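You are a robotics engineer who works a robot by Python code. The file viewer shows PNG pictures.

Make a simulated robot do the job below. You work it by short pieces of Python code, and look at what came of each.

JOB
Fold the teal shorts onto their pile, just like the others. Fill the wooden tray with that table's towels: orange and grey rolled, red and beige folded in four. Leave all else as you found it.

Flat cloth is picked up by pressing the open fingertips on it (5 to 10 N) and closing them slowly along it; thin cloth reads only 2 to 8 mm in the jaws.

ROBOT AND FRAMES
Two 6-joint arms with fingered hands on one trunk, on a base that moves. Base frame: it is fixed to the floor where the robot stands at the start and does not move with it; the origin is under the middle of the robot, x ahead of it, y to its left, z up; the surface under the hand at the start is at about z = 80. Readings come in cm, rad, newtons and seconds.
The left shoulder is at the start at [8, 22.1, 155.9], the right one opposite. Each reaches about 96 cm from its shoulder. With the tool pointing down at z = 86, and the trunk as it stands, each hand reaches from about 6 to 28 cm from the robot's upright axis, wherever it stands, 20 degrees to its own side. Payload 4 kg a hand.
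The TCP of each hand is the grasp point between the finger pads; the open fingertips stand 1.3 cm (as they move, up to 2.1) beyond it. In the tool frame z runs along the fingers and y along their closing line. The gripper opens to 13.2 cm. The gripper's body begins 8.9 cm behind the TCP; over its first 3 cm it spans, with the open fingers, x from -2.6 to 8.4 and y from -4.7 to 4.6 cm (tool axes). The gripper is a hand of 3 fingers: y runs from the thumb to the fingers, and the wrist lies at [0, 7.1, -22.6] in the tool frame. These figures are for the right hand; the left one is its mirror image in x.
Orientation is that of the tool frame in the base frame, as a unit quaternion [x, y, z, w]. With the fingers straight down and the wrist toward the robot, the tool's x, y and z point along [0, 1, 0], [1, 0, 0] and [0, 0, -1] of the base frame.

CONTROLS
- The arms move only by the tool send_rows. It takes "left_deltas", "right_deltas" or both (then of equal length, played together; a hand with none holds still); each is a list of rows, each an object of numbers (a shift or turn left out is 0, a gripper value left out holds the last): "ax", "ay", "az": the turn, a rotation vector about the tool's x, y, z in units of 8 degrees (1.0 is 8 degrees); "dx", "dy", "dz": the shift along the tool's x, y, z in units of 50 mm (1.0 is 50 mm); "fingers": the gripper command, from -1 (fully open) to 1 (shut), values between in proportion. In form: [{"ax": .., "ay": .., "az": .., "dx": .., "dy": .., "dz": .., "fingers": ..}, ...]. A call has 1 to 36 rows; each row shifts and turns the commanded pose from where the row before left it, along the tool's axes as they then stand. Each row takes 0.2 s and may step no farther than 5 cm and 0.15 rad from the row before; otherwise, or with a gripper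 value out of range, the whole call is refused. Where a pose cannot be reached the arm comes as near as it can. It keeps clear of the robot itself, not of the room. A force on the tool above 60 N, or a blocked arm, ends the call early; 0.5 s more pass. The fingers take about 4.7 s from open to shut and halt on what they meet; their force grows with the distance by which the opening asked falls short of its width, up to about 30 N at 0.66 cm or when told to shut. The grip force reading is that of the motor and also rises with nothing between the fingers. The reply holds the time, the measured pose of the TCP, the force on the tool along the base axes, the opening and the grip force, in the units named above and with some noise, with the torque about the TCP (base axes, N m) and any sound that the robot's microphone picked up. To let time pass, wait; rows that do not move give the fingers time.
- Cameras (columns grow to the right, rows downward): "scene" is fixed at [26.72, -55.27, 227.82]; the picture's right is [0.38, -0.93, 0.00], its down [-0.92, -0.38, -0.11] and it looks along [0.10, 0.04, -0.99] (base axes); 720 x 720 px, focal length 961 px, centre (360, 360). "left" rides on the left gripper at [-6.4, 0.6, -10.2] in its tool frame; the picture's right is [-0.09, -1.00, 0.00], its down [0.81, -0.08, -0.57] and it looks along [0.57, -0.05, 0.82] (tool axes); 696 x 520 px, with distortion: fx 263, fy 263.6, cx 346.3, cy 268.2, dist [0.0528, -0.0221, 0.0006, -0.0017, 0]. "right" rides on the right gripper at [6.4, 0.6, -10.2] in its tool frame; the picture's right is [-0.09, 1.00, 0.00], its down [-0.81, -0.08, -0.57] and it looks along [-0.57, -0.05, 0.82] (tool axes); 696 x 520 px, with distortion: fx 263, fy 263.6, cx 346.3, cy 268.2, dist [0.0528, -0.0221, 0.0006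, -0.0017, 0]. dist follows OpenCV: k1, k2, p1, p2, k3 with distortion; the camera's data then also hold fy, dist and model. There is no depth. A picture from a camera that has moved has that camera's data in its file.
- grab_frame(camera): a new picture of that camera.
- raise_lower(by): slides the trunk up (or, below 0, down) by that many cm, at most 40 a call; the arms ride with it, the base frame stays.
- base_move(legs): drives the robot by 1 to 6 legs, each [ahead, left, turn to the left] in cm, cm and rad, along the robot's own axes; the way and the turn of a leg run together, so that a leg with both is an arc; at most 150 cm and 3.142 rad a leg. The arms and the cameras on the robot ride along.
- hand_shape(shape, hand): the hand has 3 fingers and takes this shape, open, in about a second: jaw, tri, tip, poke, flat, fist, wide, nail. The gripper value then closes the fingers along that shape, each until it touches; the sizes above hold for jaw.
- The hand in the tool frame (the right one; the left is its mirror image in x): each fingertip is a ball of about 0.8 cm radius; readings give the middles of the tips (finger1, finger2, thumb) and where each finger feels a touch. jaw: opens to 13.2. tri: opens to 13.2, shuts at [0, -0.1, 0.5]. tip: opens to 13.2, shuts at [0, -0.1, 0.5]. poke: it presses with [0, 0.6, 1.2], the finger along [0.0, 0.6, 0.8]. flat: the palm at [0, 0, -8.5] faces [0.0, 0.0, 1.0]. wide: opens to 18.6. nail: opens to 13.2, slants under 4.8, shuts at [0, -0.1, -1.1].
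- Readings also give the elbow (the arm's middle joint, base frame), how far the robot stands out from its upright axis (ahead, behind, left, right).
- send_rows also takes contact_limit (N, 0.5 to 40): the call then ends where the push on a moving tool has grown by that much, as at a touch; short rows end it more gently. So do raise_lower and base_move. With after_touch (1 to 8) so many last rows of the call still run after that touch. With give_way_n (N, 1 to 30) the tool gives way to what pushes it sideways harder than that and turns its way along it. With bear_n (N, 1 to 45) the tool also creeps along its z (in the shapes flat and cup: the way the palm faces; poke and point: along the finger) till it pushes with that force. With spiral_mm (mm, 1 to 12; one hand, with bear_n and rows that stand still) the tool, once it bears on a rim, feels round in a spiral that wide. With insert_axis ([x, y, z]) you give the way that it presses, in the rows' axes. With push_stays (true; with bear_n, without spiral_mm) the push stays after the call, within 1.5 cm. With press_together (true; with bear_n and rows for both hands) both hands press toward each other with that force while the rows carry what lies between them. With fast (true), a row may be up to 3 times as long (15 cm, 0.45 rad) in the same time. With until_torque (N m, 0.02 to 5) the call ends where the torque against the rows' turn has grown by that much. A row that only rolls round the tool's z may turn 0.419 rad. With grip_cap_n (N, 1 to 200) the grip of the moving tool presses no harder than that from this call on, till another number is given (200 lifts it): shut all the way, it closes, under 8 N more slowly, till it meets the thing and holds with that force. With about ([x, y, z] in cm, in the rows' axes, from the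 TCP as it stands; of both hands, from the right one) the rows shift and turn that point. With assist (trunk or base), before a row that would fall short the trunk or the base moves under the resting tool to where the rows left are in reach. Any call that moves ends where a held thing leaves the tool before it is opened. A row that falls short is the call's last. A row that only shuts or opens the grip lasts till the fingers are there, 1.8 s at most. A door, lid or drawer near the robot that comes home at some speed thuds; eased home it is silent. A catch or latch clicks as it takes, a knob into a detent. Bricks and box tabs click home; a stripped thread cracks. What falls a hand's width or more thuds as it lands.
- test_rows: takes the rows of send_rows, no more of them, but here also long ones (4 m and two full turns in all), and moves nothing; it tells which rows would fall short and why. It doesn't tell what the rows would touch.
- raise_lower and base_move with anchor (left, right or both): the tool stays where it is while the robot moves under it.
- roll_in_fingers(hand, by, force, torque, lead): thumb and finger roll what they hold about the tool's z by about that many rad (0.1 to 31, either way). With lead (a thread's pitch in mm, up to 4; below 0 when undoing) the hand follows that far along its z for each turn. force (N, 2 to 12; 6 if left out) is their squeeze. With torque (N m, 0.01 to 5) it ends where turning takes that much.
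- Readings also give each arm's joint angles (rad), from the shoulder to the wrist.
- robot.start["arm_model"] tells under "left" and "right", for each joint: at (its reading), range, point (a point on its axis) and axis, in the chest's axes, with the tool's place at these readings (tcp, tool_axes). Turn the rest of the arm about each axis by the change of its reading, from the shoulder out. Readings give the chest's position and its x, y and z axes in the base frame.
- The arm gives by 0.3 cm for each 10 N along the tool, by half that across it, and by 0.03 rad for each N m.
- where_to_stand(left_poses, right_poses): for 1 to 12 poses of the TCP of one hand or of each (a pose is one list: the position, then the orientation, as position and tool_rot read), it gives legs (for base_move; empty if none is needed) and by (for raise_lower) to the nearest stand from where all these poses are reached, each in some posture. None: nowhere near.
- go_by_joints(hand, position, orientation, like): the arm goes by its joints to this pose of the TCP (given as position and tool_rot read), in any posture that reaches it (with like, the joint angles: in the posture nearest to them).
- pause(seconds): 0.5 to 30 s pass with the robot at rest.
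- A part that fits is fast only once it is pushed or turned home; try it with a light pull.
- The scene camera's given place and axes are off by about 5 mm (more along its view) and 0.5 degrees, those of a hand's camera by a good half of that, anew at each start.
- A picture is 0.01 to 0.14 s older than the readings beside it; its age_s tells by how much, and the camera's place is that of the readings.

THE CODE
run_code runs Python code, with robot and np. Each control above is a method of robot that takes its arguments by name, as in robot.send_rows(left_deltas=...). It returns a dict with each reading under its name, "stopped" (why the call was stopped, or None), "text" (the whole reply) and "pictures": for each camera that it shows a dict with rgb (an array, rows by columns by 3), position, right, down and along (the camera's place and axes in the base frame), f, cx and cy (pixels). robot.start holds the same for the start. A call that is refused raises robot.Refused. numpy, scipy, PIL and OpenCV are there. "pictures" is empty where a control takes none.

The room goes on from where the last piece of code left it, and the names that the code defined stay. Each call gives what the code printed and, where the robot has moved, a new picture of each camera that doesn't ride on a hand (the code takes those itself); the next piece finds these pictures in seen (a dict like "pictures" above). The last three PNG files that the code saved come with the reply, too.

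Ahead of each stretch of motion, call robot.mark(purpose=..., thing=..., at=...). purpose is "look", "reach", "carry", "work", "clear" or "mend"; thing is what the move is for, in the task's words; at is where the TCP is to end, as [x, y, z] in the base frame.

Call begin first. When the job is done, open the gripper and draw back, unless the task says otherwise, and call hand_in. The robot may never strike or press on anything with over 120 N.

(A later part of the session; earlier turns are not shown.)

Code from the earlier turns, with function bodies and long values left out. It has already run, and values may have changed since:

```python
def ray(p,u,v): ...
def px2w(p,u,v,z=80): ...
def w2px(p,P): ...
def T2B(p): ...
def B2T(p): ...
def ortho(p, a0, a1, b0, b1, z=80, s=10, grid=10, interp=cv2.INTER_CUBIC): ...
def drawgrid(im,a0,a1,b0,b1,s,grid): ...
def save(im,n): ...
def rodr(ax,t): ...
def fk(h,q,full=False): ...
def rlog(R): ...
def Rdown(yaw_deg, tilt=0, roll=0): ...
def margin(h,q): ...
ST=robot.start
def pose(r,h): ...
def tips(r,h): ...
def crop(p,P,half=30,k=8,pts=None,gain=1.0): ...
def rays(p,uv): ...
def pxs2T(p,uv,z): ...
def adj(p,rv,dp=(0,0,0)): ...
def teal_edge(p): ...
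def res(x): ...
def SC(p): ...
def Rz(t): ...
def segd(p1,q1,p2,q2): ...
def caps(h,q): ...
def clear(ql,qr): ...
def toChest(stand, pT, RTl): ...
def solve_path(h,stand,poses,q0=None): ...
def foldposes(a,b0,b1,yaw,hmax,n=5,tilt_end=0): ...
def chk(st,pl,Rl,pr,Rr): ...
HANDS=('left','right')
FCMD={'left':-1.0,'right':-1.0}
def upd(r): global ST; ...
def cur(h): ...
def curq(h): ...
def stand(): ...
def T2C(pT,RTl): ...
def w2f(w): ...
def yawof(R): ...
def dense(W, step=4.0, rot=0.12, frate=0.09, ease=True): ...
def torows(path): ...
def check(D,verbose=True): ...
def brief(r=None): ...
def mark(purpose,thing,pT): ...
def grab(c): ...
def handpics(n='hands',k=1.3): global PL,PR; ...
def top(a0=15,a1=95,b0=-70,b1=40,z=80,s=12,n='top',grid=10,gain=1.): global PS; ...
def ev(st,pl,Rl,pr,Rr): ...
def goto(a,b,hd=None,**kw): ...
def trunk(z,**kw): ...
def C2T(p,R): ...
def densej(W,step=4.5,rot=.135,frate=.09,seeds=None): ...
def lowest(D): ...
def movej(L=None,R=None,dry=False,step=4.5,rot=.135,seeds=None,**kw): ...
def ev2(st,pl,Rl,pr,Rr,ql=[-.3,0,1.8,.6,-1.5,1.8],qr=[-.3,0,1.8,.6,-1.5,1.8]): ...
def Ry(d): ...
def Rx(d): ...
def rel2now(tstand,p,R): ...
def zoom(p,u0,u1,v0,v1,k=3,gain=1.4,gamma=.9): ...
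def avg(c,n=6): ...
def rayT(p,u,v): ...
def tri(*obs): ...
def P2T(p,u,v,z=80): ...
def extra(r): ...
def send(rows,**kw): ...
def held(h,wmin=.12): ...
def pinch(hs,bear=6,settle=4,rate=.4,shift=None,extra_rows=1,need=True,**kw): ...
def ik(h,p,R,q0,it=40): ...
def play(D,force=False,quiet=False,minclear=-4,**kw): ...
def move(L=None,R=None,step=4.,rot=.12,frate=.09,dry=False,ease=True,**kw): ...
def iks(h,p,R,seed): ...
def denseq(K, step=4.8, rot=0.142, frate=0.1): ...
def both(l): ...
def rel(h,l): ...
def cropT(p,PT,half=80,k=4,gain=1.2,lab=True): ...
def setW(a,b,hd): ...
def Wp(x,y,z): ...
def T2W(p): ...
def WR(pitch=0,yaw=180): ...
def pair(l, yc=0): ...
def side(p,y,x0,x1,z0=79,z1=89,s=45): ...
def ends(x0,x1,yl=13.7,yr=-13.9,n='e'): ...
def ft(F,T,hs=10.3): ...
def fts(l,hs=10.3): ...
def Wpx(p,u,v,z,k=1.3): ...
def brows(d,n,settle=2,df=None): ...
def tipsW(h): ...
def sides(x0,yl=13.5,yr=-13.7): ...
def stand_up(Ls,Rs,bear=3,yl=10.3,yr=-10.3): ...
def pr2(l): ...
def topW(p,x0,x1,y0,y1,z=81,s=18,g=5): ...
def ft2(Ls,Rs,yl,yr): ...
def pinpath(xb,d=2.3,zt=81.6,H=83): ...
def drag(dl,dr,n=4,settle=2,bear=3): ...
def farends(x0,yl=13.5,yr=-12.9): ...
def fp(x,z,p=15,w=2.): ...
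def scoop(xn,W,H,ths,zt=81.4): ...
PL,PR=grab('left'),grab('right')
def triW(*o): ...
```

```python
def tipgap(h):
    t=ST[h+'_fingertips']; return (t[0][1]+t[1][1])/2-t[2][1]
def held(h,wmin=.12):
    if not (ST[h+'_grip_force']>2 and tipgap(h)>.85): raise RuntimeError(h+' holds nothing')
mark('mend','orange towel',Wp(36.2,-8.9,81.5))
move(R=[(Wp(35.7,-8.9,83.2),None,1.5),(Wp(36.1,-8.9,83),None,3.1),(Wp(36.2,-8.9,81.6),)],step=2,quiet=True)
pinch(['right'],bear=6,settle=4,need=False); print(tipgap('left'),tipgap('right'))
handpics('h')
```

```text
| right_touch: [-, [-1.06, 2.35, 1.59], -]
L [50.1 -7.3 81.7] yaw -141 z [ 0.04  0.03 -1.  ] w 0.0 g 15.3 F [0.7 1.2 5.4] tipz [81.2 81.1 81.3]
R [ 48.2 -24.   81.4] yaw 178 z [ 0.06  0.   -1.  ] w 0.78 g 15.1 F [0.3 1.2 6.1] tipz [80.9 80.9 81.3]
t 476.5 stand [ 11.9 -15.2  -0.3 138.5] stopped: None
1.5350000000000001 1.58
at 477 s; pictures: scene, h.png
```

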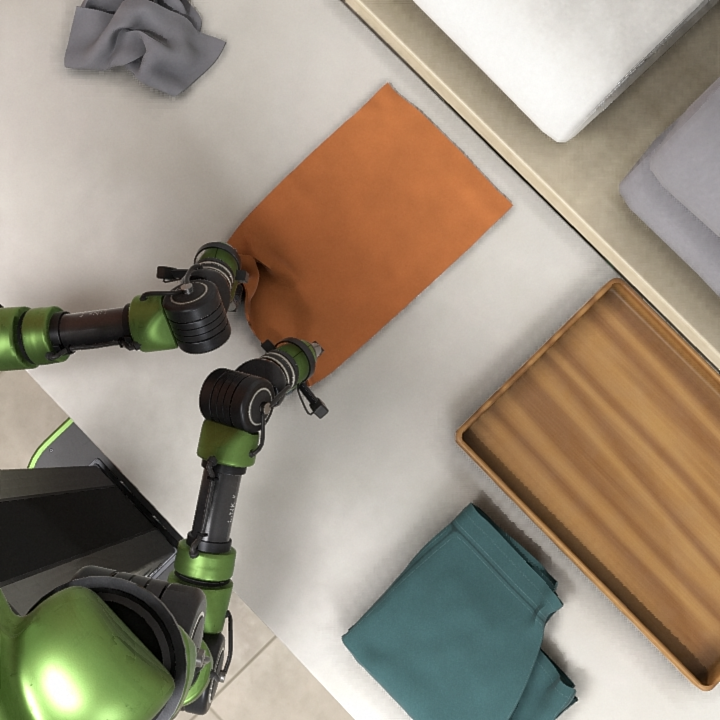

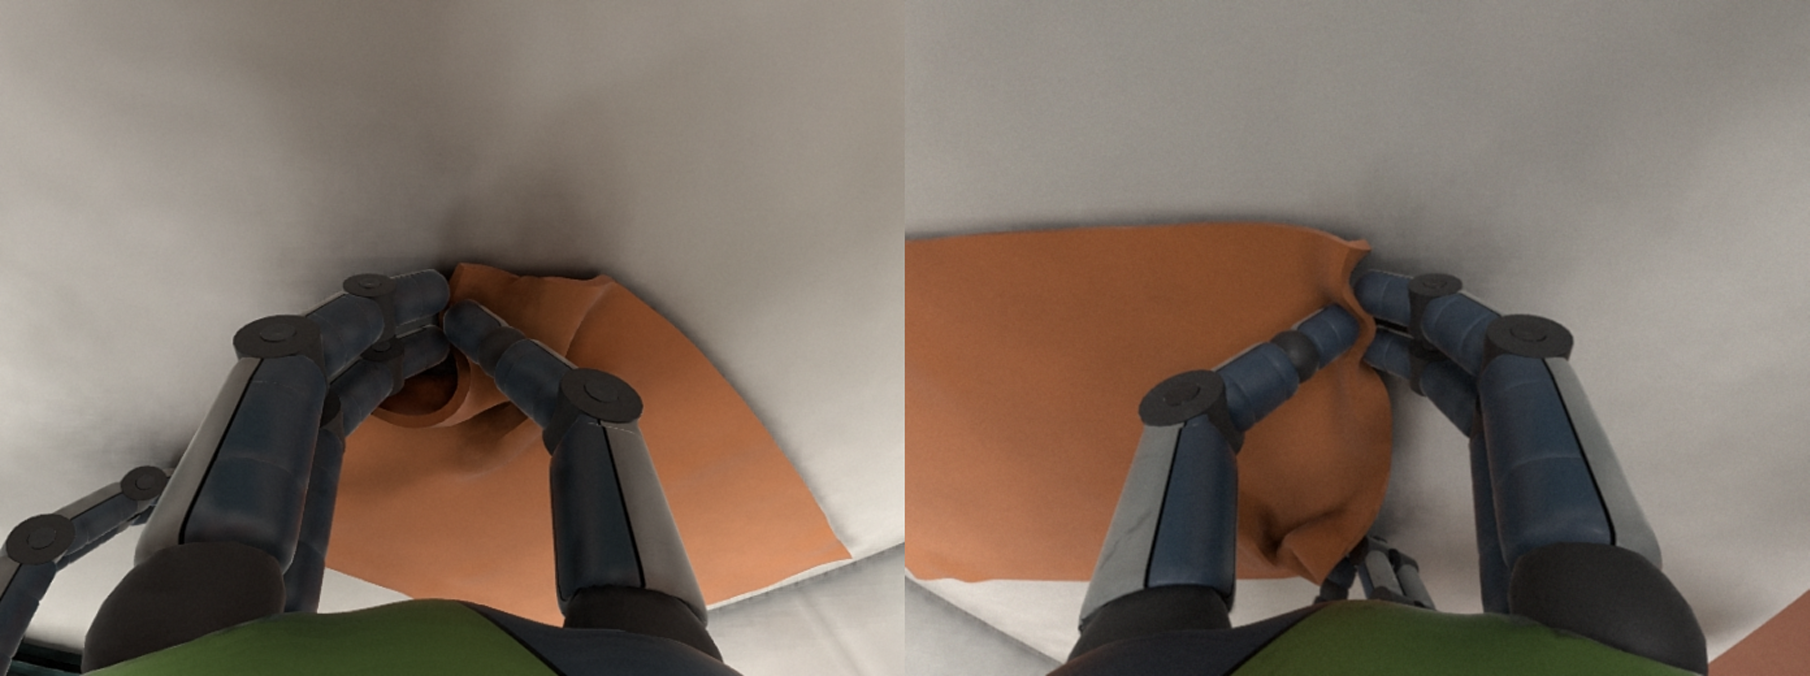

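```python
mark('mend','orange towel',Wp(35,9.5,84.5))
move(L=[(Wp(37.5,8.2,83.5),Rdown(214)),(Wp(35,9.6,84.5),Rdown(198))],R=[(Wp(35.8,-9,83.3),Rdown(179)),(Wp(34.5,-9.5,84.5),Rdown(180))],step=2)
print(tipgap('left'),tipgap('right')); handpics('h')
```

```text
6 rows {'left': 'err 0.00@0 marg 0.40 jump 0.09 zlink 101 q [-0.62, -0.33, 2.16, -0.55, -1.4, -2.23]', 'right': 'err 0.01@3 marg 0.36 jump 0.06 zlink 102 q [-0.56, -0.39, 2.2, -0.37, -1.22, -2.57]'} clear -1.0@0
L [46.9 -5.6 84.3] yaw -162 z [-0.  0. -1.] w 0.0 g 14.1 F [ 1.2 -0.2 -0.4] tipz [83.9 83.8 83.8]
R [ 46.4 -24.7  84.4] yaw -180 z [-0. -0. -1.] w 0.74 g 14.8 F [0.1 0.5 1. ] tipz [84.  83.9 84.2]
t 478.2 stand [ 11.9 -15.2  -0.3 138.5] stopped: None
1.435 1.46
at 478 s; pictures: scene, h.png
```

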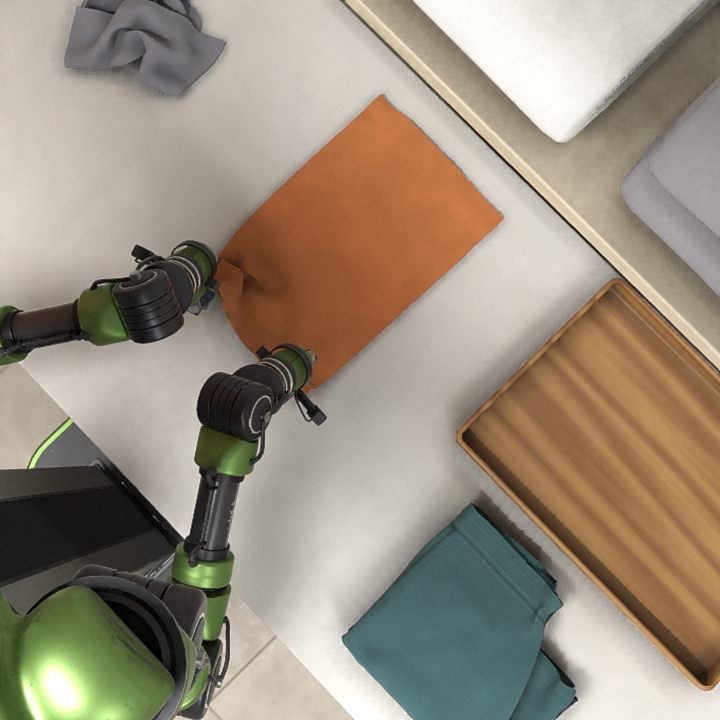

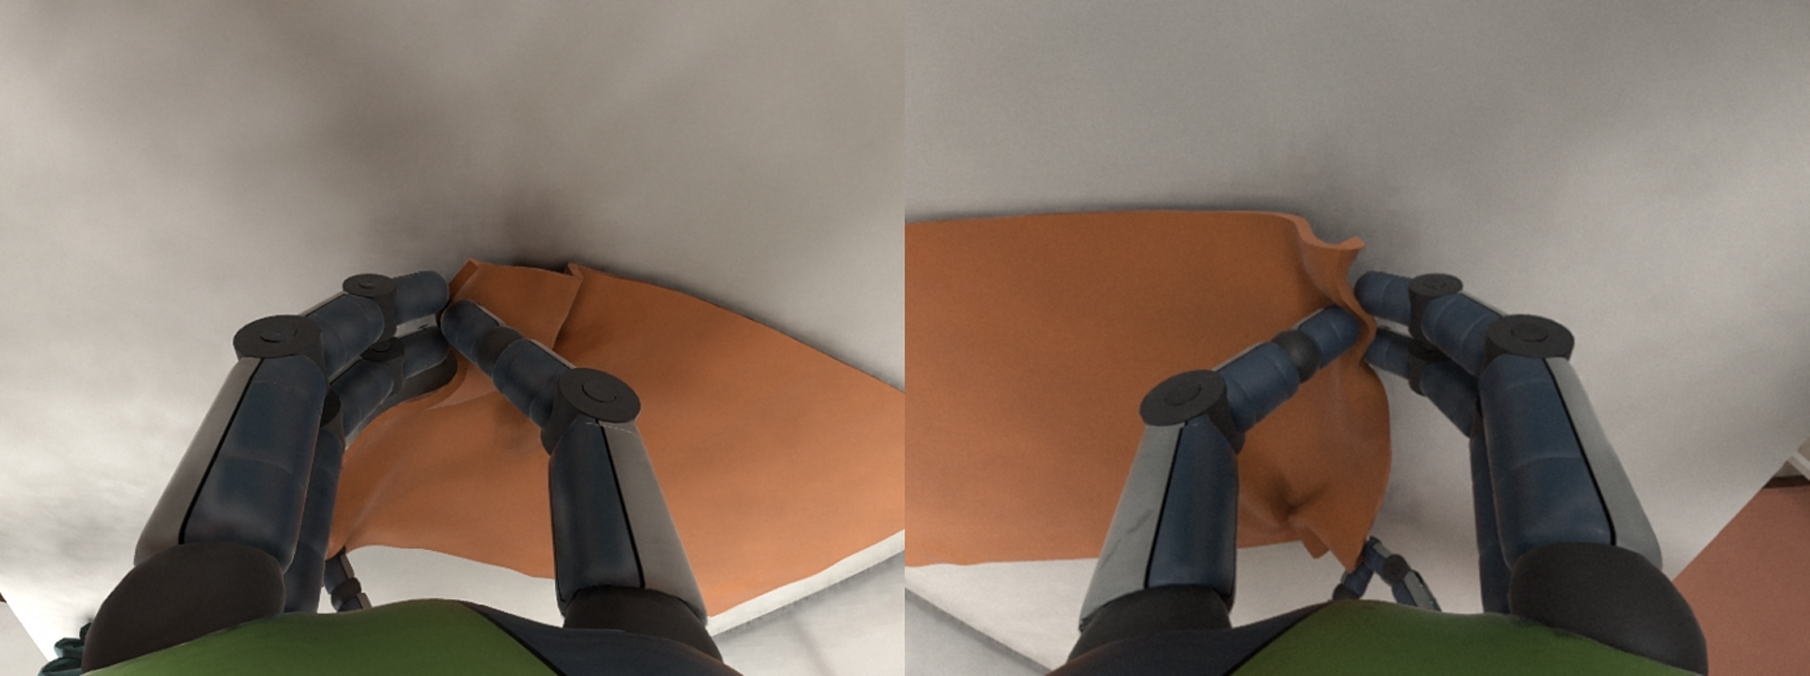

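```python
mark('mend','orange towel',Wp(33.5,13,84.5))
try:
    move(L=[(Wp(33.6,13.2,84.5),Rdown(186))],R=[(Wp(34.5,-10.2,84.5),Rdown(180))],step=.6,contact_limit=7)
except RuntimeError as e: print(e)
print(tipgap('left'),tipgap('right')); handpics('h')
```

```text
9 rows {'left': 'err 0.00@9 marg 0.32 jump 0.05 zlink 102 q [-0.48, -0.45, 2.25, -0.39, -1.21, -2.53]', 'right': 'err 0.00@0 marg 0.36 jump 0.00 zlink 102 q [-0.53, -0.4, 2.21, -0.35, -1.21, -2.59]'} clear 3.8@0
L [45.5 -2.  84.5] yaw -174 z [ 0.   -0.01 -1.  ] w 0.0 g 3.2 F [ 0.6 -0.2 -0.8] tipz [84.  84.  84.2]
R [ 46.4 -25.3  84.5] yaw -180 z [-0. -0. -1.] w 0.74 g 15.0 F [-0.1  0.7  0.9] tipz [84.1 84.1 84.4]
t 480.6 stand [ 11.9 -15.2  -0.3 138.5] stopped: None
0.79 1.46
at 481 s; pictures: scene, h.png
```

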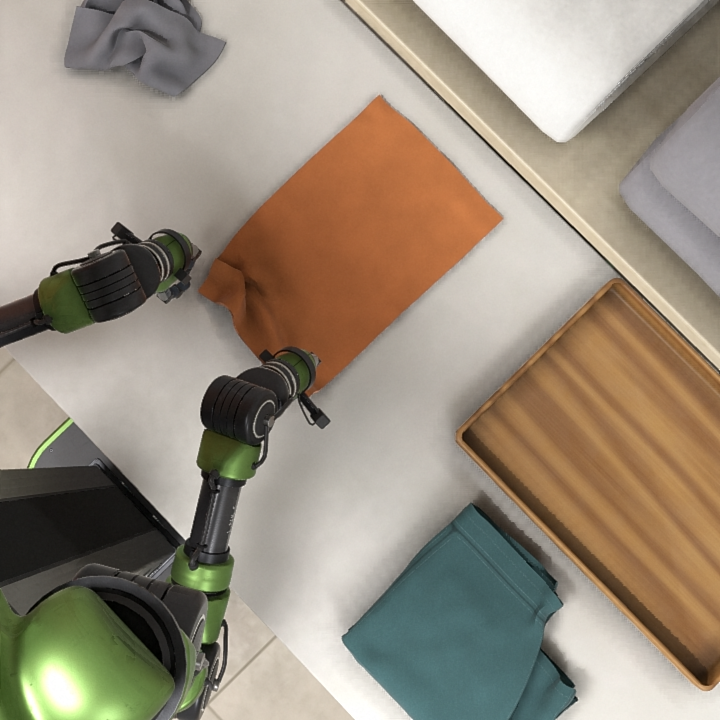

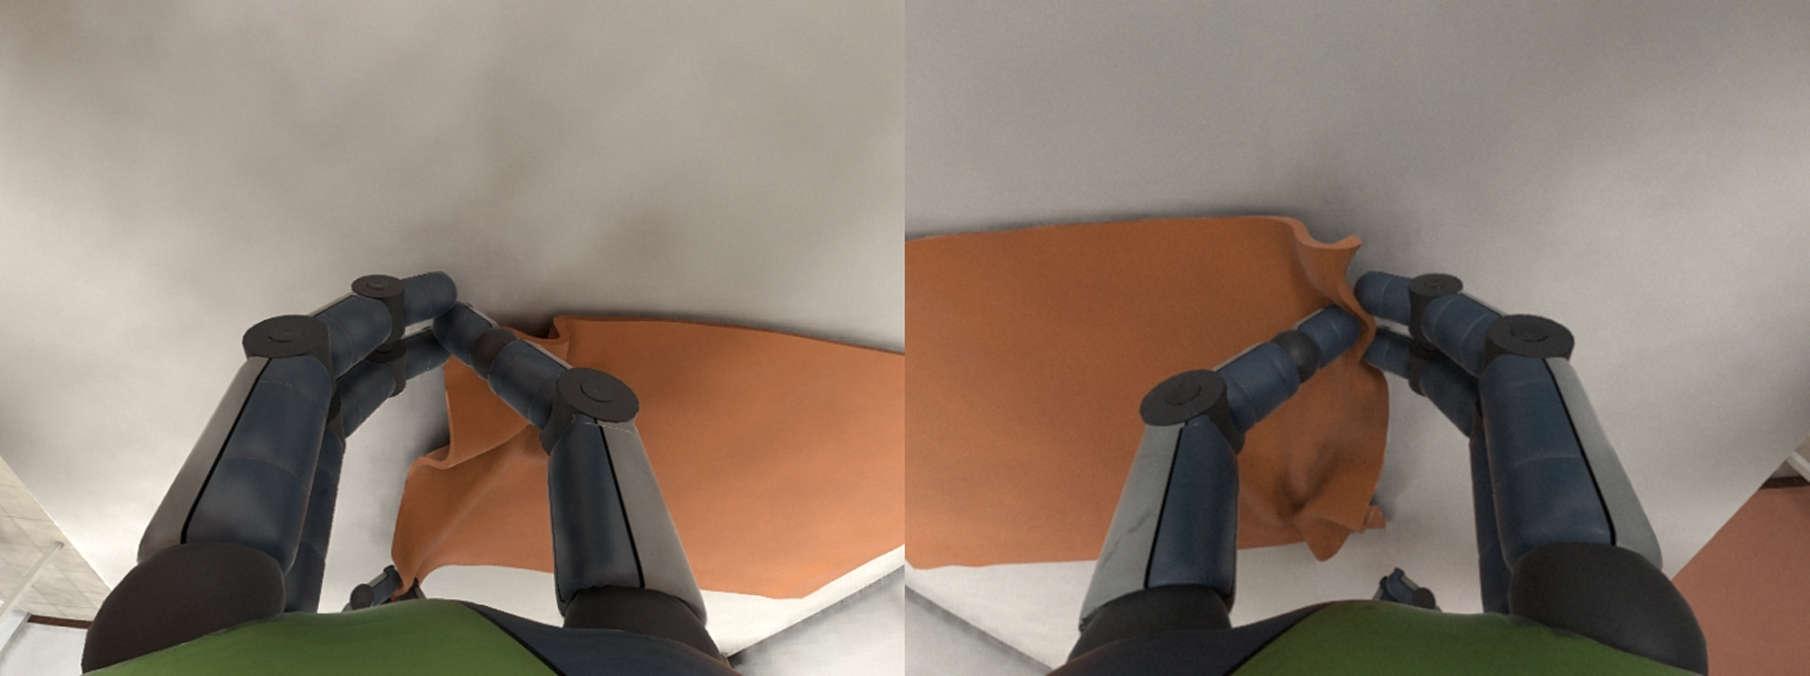

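```python
PS=grab('scene')
save(np.hstack([cropT(PL,Wp(40,7,81),60,5),cropT(PR,Wp(40,7,81),60,5),cropT(PS,Wp(40,7,81),40,7.5)]),'z5')
```

```text
at 481 s; pictures: z5.png
```

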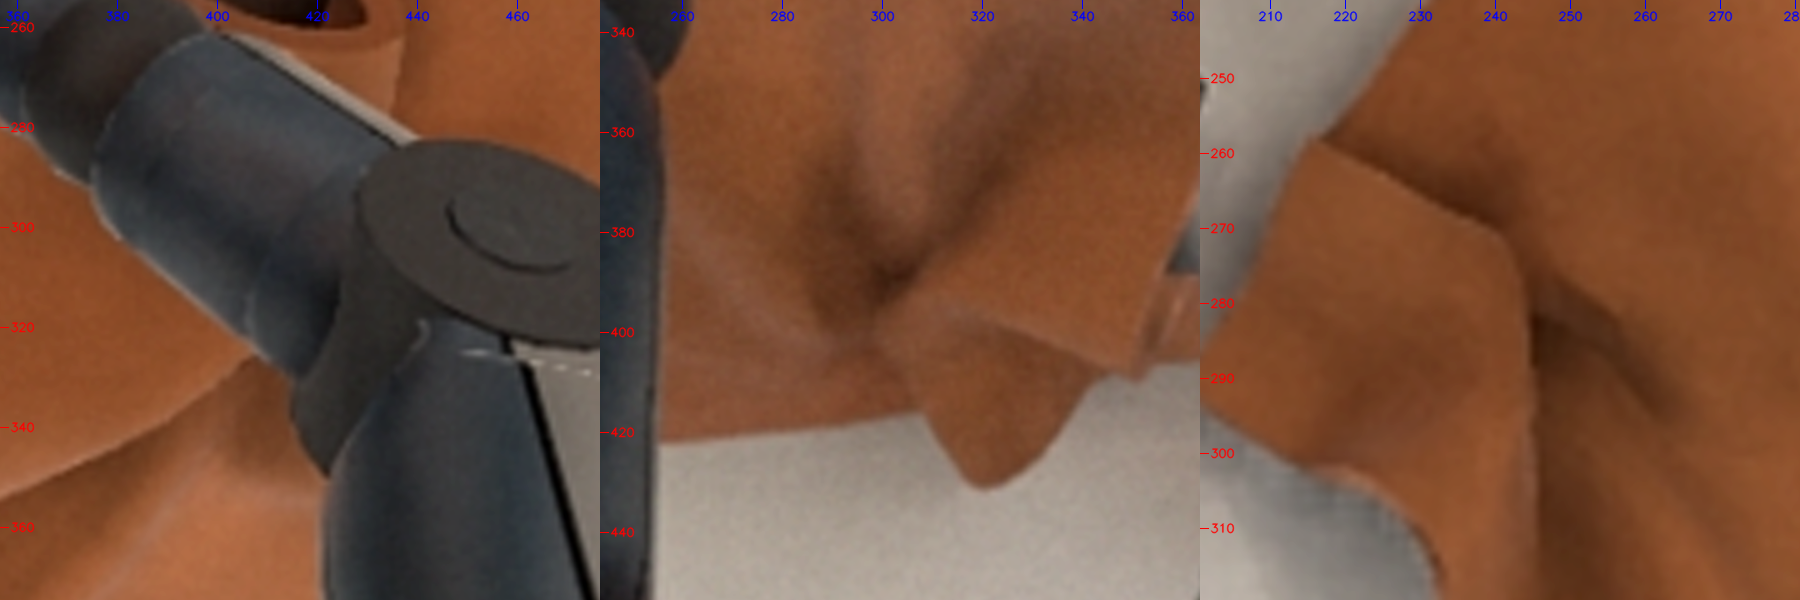

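```python
ap=T2W(P2T(PS,245,279,81.5)); print(ap)
c=np.array([ap[0]-.3,ap[1]+.3])
mark('mend','orange towel',Wp(c[0],c[1],81.6))
move(L=[(Wp(36,11,87),Rdown(183),3.),(Wp(c[0],c[1],86),Rdown(180),6.),(Wp(c[0],c[1],82),Rdown(180,-1),6.)],step=2.5,quiet=True)
f0=FCMD['left']; f1=w2f(11.)
rows={'left':[dict(fingers=f0)]*5+[dict(fingers=float(f0+(f1-f0)*(i+1)/10)) for i in range(10)]}
try: r=send(rows,bear_n=15); brief(r); extra(r)
except RuntimeError as e: print(e)
handpics('h')
```

```text
[40.49295908  6.7584985  81.5       ]
L [52.3 -8.1 81.4] yaw -180 z [-0.  0. -1.] w 11.0 g 0.0 F [ 2.3  0.1 15.5] tipz [80.8 80.7 81. ]
R [ 46.4 -25.4  84.5] yaw -180 z [-0. -0. -1.] w 0.74 g 14.8 F [0.  0.7 0.9] tipz [84.1 84.1 84.4]
t 488.2 stand [ 11.9 -15.2  -0.3 138.5] stopped: None
  | left_mean force: [0.47, 0.37, 13.42]
  | left_touch: [[-1.14, 6.4, 1.4], [1.28, 6.25, 1.41], -]
  | right_mean force: [0.36, 0.74, 0.87]
at 488 s; pictures: scene, h.png
```

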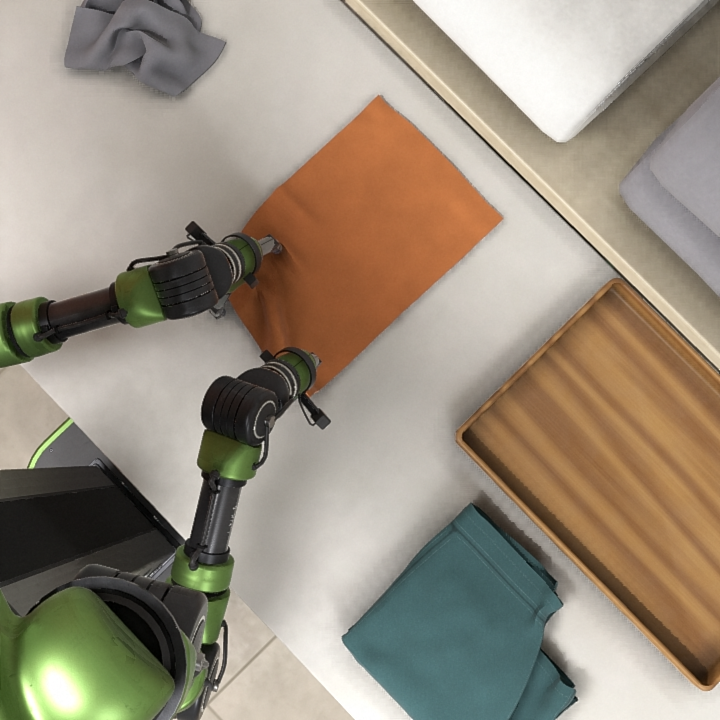

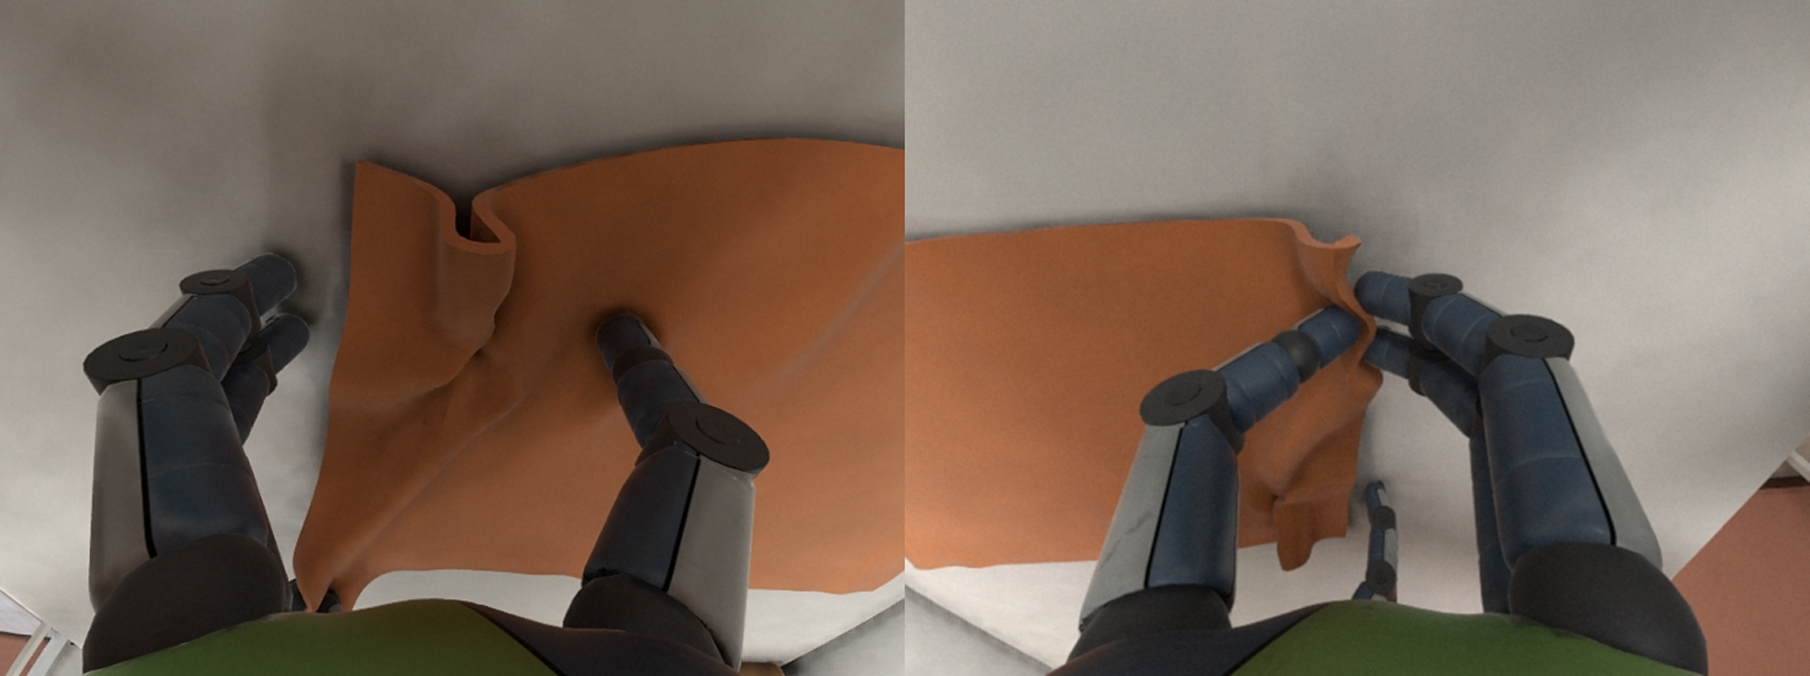

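```python
PS=grab('scene')
save(np.hstack([topW(p,30,60,-16,18,80.5,18,2) for p in (PL,PS)]),'t')
for pr_,yw,p in (([54,4,82],180,0),([55,5,82],165,10),([56,6,82],150,15)):
    print(ev2((0,0,0,138.5),[36.5,8.5,81.5],Rdown(180),pr_,Ry(-p)@Rdown(yw),curq('left'),curq('right')))
```

```text
(0.5, 0.47, 0.51, [-0.56, -0.34, 2.09, -0.38, -1.15, -2.53], [-0.59, 0.24, 1.49, -0.4, -1.15, -2.49])
(-2.4, 0.47, 0.85, [-0.56, -0.34, 2.09, -0.38, -1.15, -2.53], [-0.68, 0.23, 1.46, -0.7, -1.16, -2.07])
(-4.2, 0.47, 0.74, [-0.56, -0.34, 2.09, -0.38, -1.15, -2.53], [-0.72, 0.27, 1.37, -0.86, -1.27, -1.74])
at 489 s; pictures: t.png
```

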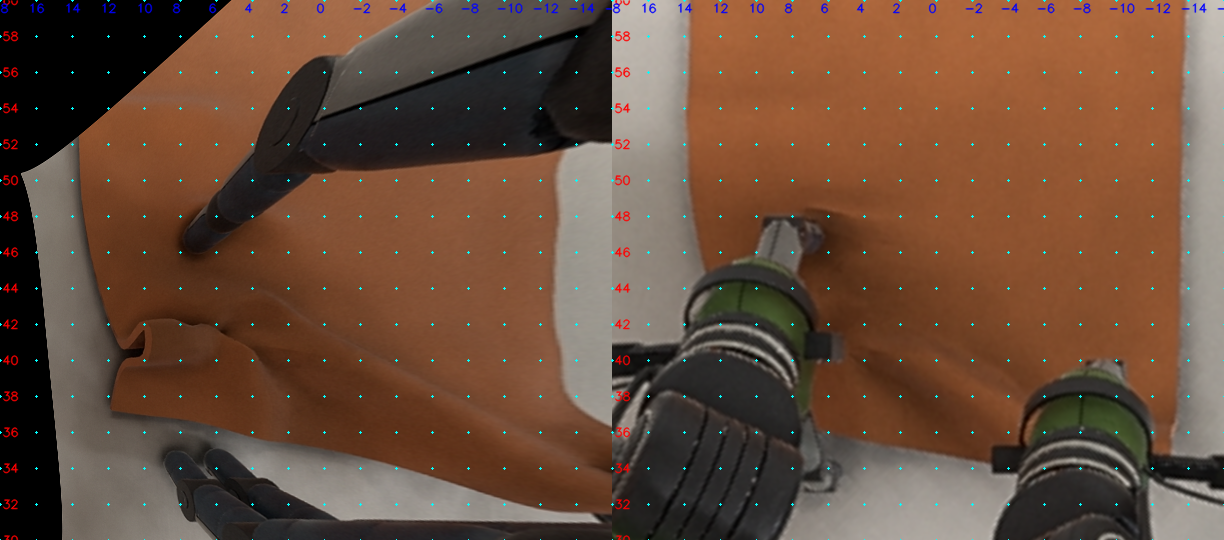

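```python
mark('mend','orange towel',Wp(55,0,81.6))
move(L=[(Wp(40,7,84.5),None,9.5),(Wp(39,7.6,85.5),None,6.),(Wp(37.8,8,84.5),Rdown(184,3),3.1),(Wp(37.8,8,83),),(Wp(37.8,8,81.6),)],
     R=[(Wp(34.5,-10.2,83.5),None,2.5),(Wp(38,-10,88),None,2.5),(Wp(50,-5,88),None,1.5),(Wp(55,0,84.5),None,1.5),(Wp(55,0,82),)],step=3,frate=.14)
pinch(['left'],bear=6,settle=4,need=False,grip_cap_n=30); print(tipgap('left'))
handpics('h')
```

```text
17 rows {'left': 'err 0.01@15 marg 0.40 jump 0.03 zlink 101 q [-0.59, -0.31, 2.05, -0.48, -1.16, -2.41]', 'right': 'err 0.00@0 marg 0.27 jump 0.13 zlink 101 q [-0.5, 0.22, 1.52, -0.34, -1.13, -2.6]'} clear 2.3@16
L [49.7 -7.  81.7] yaw -176 z [ 0.04  0.   -1.  ] w 3.28 g 0.0 F [-0.1  3.  15.7] tipz [81.1 81.2 81.5]
R [ 67.  -15.2  82.1] yaw -180 z [-0.  0. -1.] w 1.48 g 0.0 F [-0.6  0.3  1.2] tipz [81.5 81.6 81.6]
t 493.0 stand [ 11.9 -15.2  -0.3 138.5] stopped: None
L [49.5 -7.  81.3] yaw -176 z [ 0.03  0.   -1.  ] w 0.82 g 30.0 F [1.3 0.2 5.2] tipz [80.9 81.  81.3]
R [ 67.  -15.2  82.1] yaw -180 z [-0.  0. -1.] w 1.48 g 0.1 F [-0.1  0.6  1.3] tipz [81.6 81.6 81.7]
t 498.0 stand [ 11.9 -15.2  -0.3 138.5] stopped: None
1.3599999999999999
at 498 s; pictures: scene, h.png
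```

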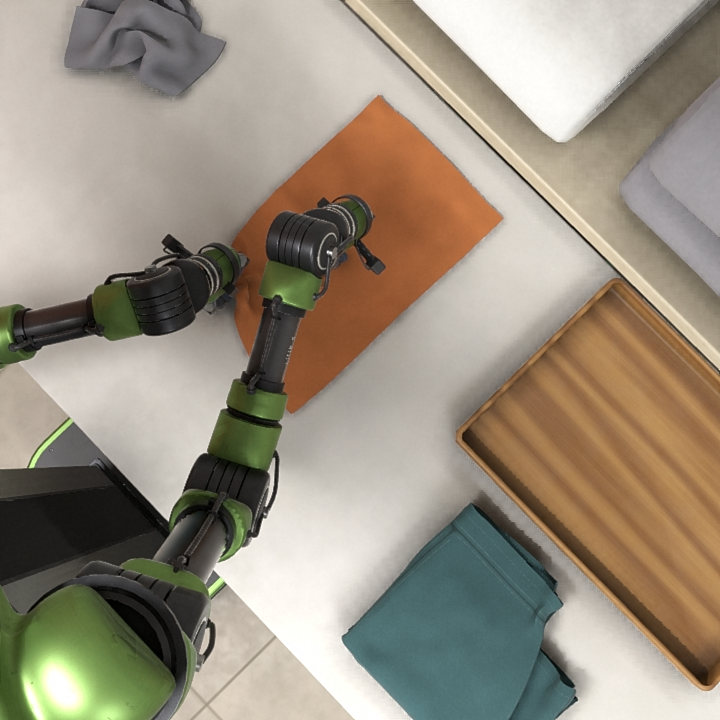

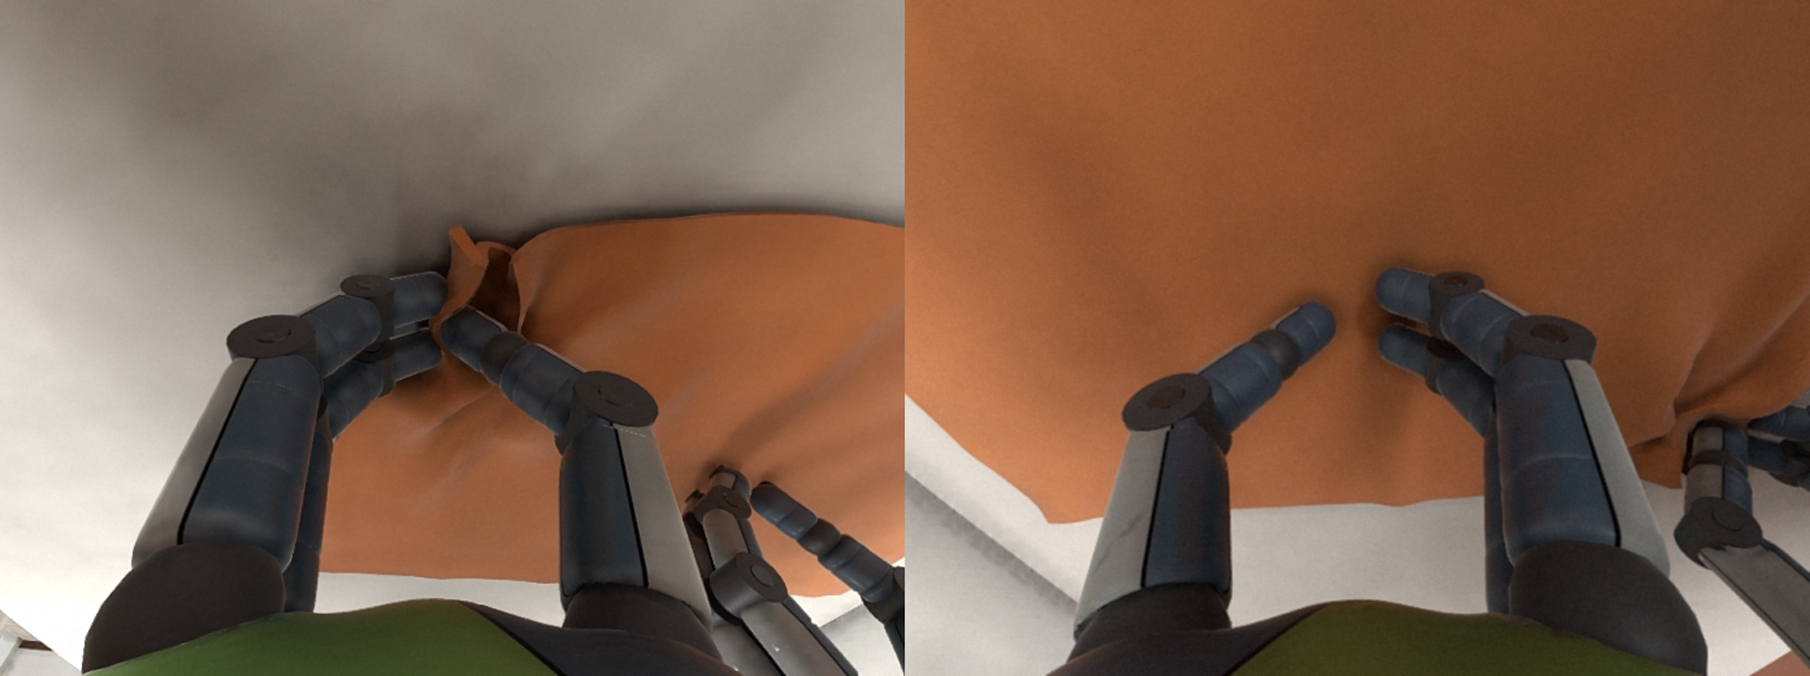

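```python
r=send({'right':[dict(fingers=FCMD['right'])]*5},bear_n=25,push_stays=True); brief(r)
mark('mend','orange towel',Wp(32,10.5,82.6))
try: move(L=[(Wp(37,8.3,82.5),Rdown(182,10)),(Wp(31.8,10.6,82.8),Rdown(180,25))],step=[1,.6],rot=.06,contact_limit=18)
except RuntimeError as e: print(e)
print(tipgap('left')); handpics('h')
```

```text
L [49.4 -7.1 81.3] yaw -176 z [ 0.04  0.   -1.  ] w 0.82 g 29.9 F [1.5 0.3 4.2] tipz [80.9 81.  81.3]
R [ 67.1 -15.2  81.6] yaw 180 z [ 0.01  0.   -1.  ] w 1.4 g 0.0 F [-3.5 -3.5 25.9] tipz [81.1 81.1 81.2]
t 499.7 stand [ 11.9 -15.2  -0.3 138.5] stopped: None
14 rows {'left': 'err 0.01@1 marg 0.42 jump 0.07 zlink 100 q [-0.95, -0.65, 2.15, -1.08, -0.99, -1.8]'} clear 2.1@0
L [43.8 -4.6 82.7] yaw -180 z [ 0.43 -0.   -0.9 ] w 0.74 g 30.4 F [ 4.8 -1.4 -2.2] tipz [82.2 82.2 82.9]
R [ 67.1 -15.1  81.6] yaw -180 z [ 0.    0.01 -1.  ] w 1.76 g 8.5 F [-4.9 -1.9 24.9] tipz [81.1 81.1 81.2]
t 503.6 stand [ 11.9 -15.2  -0.3 138.5] stopped: None
  | right_still pressing with: 25
1.27
at 504 s; pictures: scene, h.png
```

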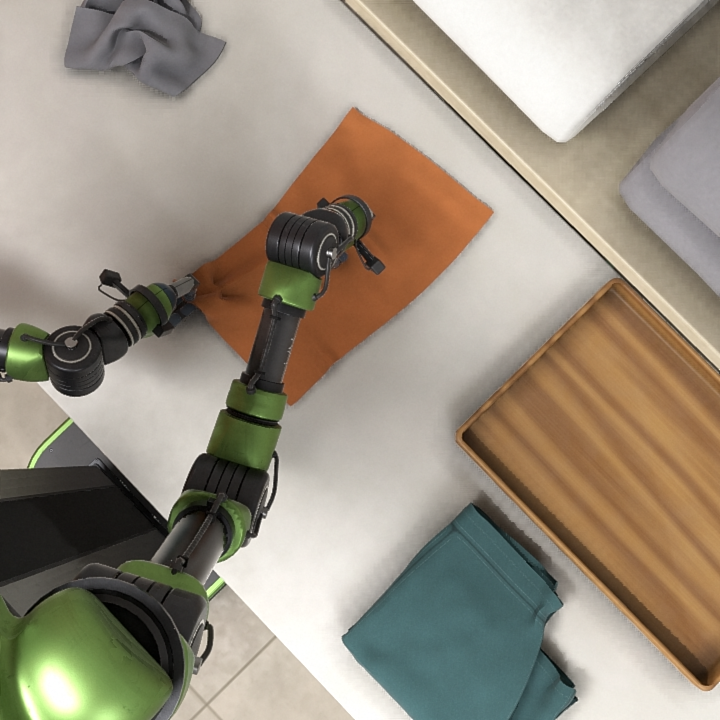

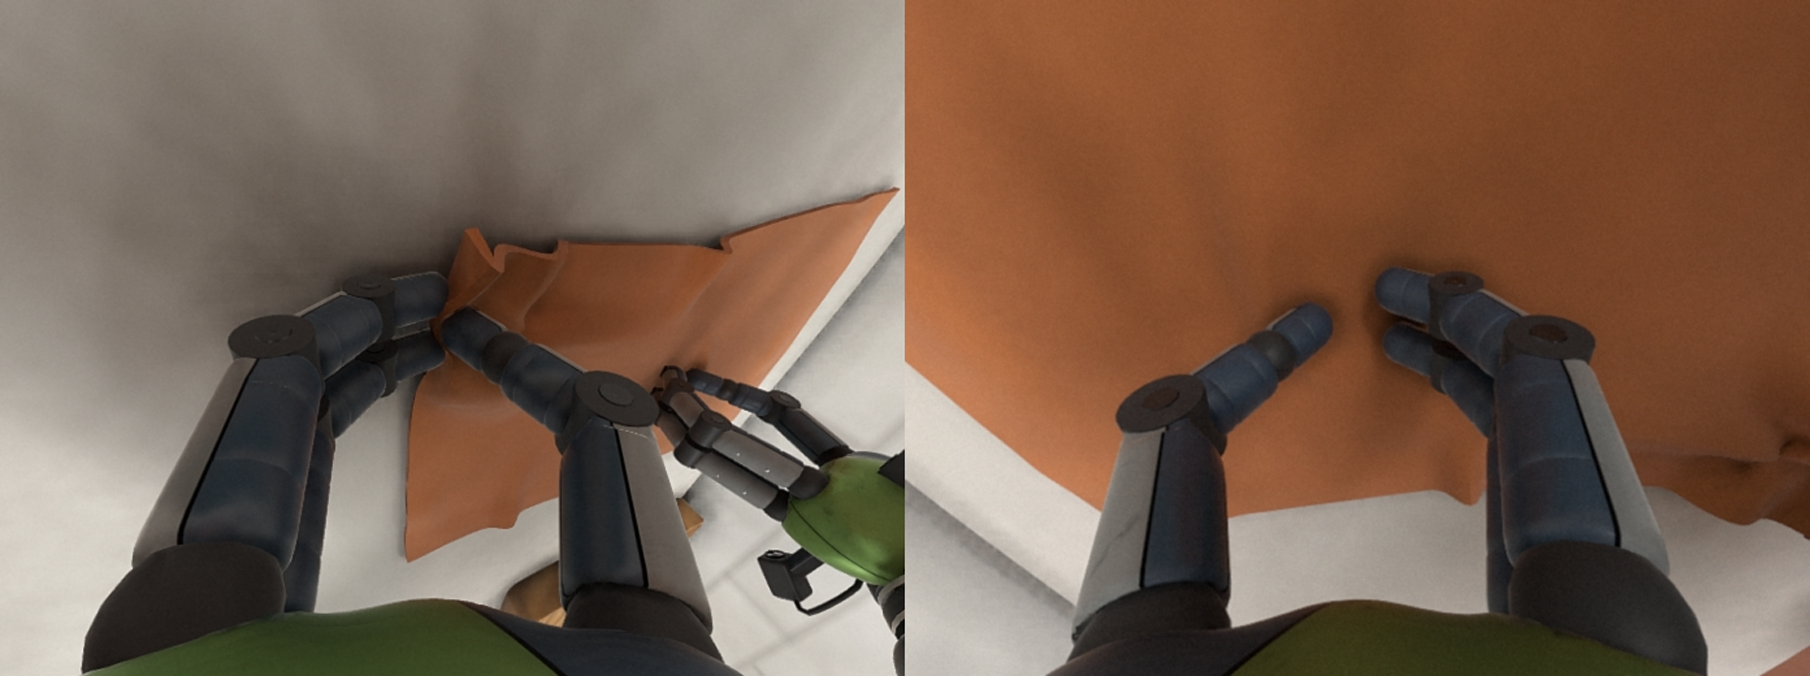

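```python
mark('mend','orange towel',Wp(28,12.3,82.8))
try: move(L=[(Wp(27.8,12.4,82.8),Rdown(180,20))],step=.5,rot=.06,contact_limit=14)
except RuntimeError as e: print(e)
print(tipgap('left')); handpics('h'); PS=grab('scene'); save(np.hstack([cropT(PL,Wp(34,8,81),70,4),cropT(PS,Wp(34,8,81),40,7)]),'z')
```

```text
12 rows {'left': 'err 0.00@10 marg 0.34 jump 0.01 zlink 100 q [-1.03, -0.73, 2.22, -1.01, -1.07, -1.79]'} clear 9.9@0
L [41.7 -3.8 82.8] yaw -180 z [ 0.37 -0.   -0.93] w 0.62 g 30.5 F [11.7 -4.5 -2.5] tipz [82.3 82.4 82.9]
R [ 66.8 -14.8  81.4] yaw -180 z [-0.01  0.02 -1.  ] w 1.64 g 8.0 F [-11.2   4.7  25.5] tipz [81.1 81.1 81.4]
t 506.1 stand [ 11.9 -15.2  -0.3 138.5] stopped: stopped in row 10 (left hand): the force on the tool changed by as much as was asked; the commanded pose now lies on the row's line, as far along as the tool got
  | right_still pressing with: 25
  | stopped in row 10 (left hand): the force on the tool changed by as much as was asked; the commanded pose now lies on the row's line, as far along as the tool got
OFF TARGET {'left': 2.3}
L [41.7 -3.8 82.8] yaw -180 z [ 0.37 -0.   -0.93] w 0.62 g 30.5 F [11.7 -4.5 -2.5] tipz [82.3 82.4 82.9]
R [ 66.8 -14.8  81.4] yaw -180 z [-0.01  0.02 -1.  ] w 1.64 g 8.0 F [-11.2   4.7  25.5] tipz [81.1 81.1 81.4]
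t 506.1 stand [ 11.9 -15.2  -0.3 138.5] stopped: stopped in row 10 (left hand): the force on the tool changed by as much as was asked; the commanded pose now lies on the row's line, as far along as the tool got
  | right_still pressing with: 25
  | stopped in row 10 (left hand): the force on the tool changed by as much as was asked; the commanded pose now lies on the row's line, as far along as the tool got
1.275
at 506 s; pictures: scene, h.png, z.png
```

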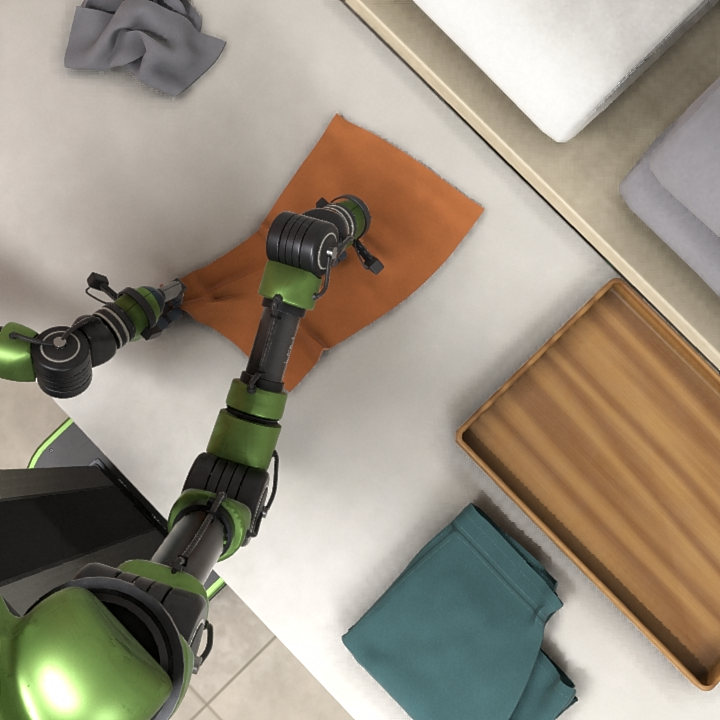

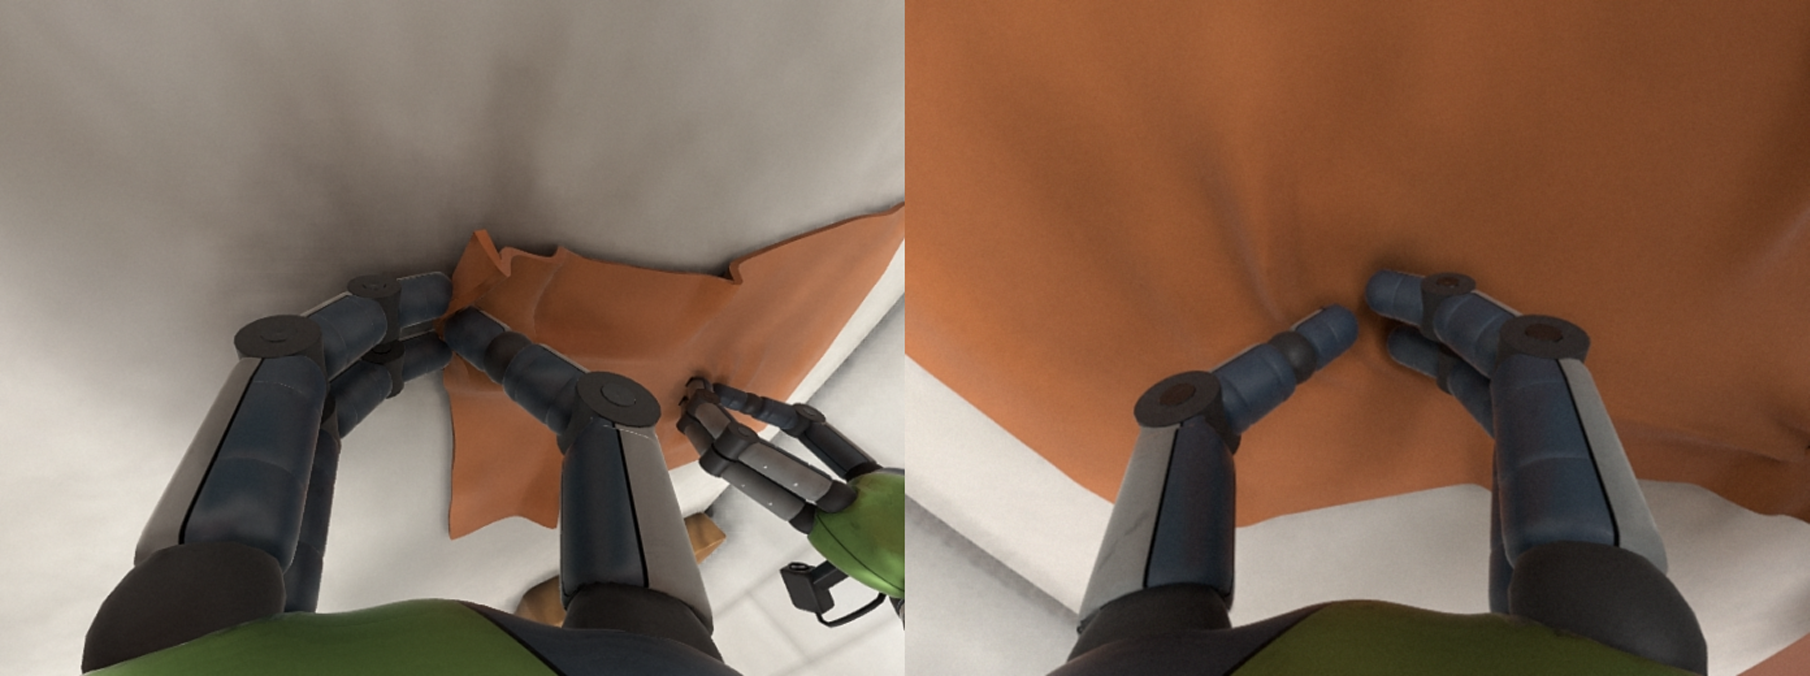

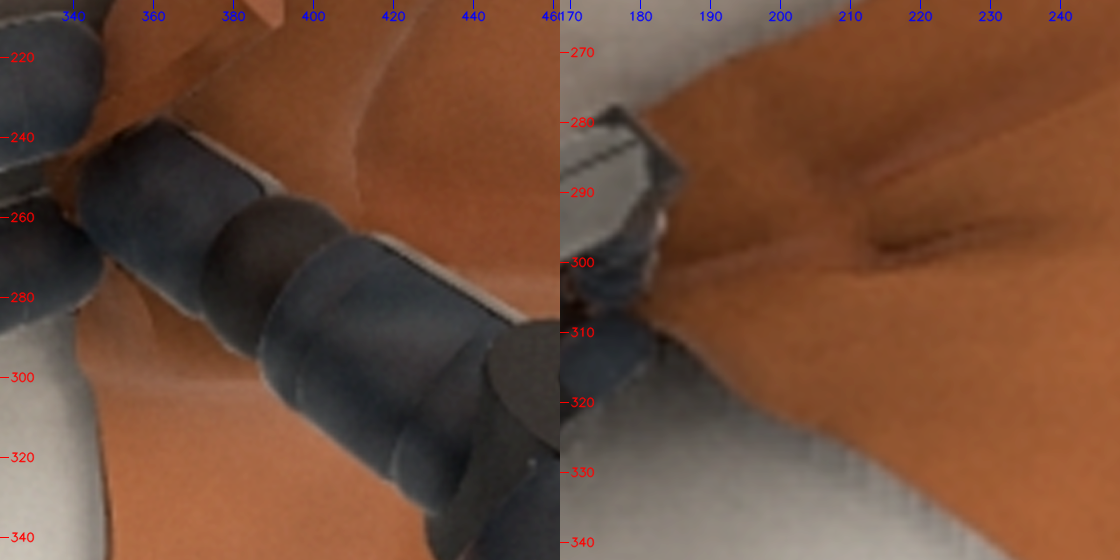

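```python
mark('mend','orange towel',Wp(34,-9,88))
move(L=[(Wp(33.5,9.8,83),Rdown(181,12))],step=2,quiet=True)
move(L=[(Wp(33.4,9.9,83),),(Wp(31.5,10.5,83.5),Rdown(180,8))],R=[(Wp(54.5,0,87),None,2.),(Wp(36,-9.5,90),Rdown(180,3),3.)],step=3.5)
handpics('h'); PS=grab('scene'); save(np.hstack([topW(p,24,80,-20,20,80.4,12) for p in (PS,PL,PR)]),'t')
```

```text
| right_still pressing with: 25
10 rows {'left': 'err 0.00@4 marg 0.33 jump 0.01 zlink 104 q [-0.71, -0.54, 2.23, -0.58, -1.07, -2.32]', 'right': 'err 0.00@0 marg 0.24 jump 0.12 zlink 101 q [-0.54, -0.34, 2.32, -0.37, -1.32, -2.63]'} clear 7.2@0
OFF TARGET {'left': 0.1, 'right': 1.0}
L [43.4 -4.7 83.5] yaw -180 z [ 0.14  0.   -0.99] w 0.62 g 29.9 F [ 0.6 -0.5 -1.2] tipz [83.1 83.2 83.5]
R [ 47.8 -24.8  89. ] yaw 180 z [ 0.05 -0.01 -1.  ] w 2.92 g 0.1 F [-0.3  0.7  1.4] tipz [88.4 88.4 88.7]
t 511.4 stand [ 11.9 -15.2  -0.3 138.5] stopped: None
at 512 s; pictures: scene, h.png, t.png
```

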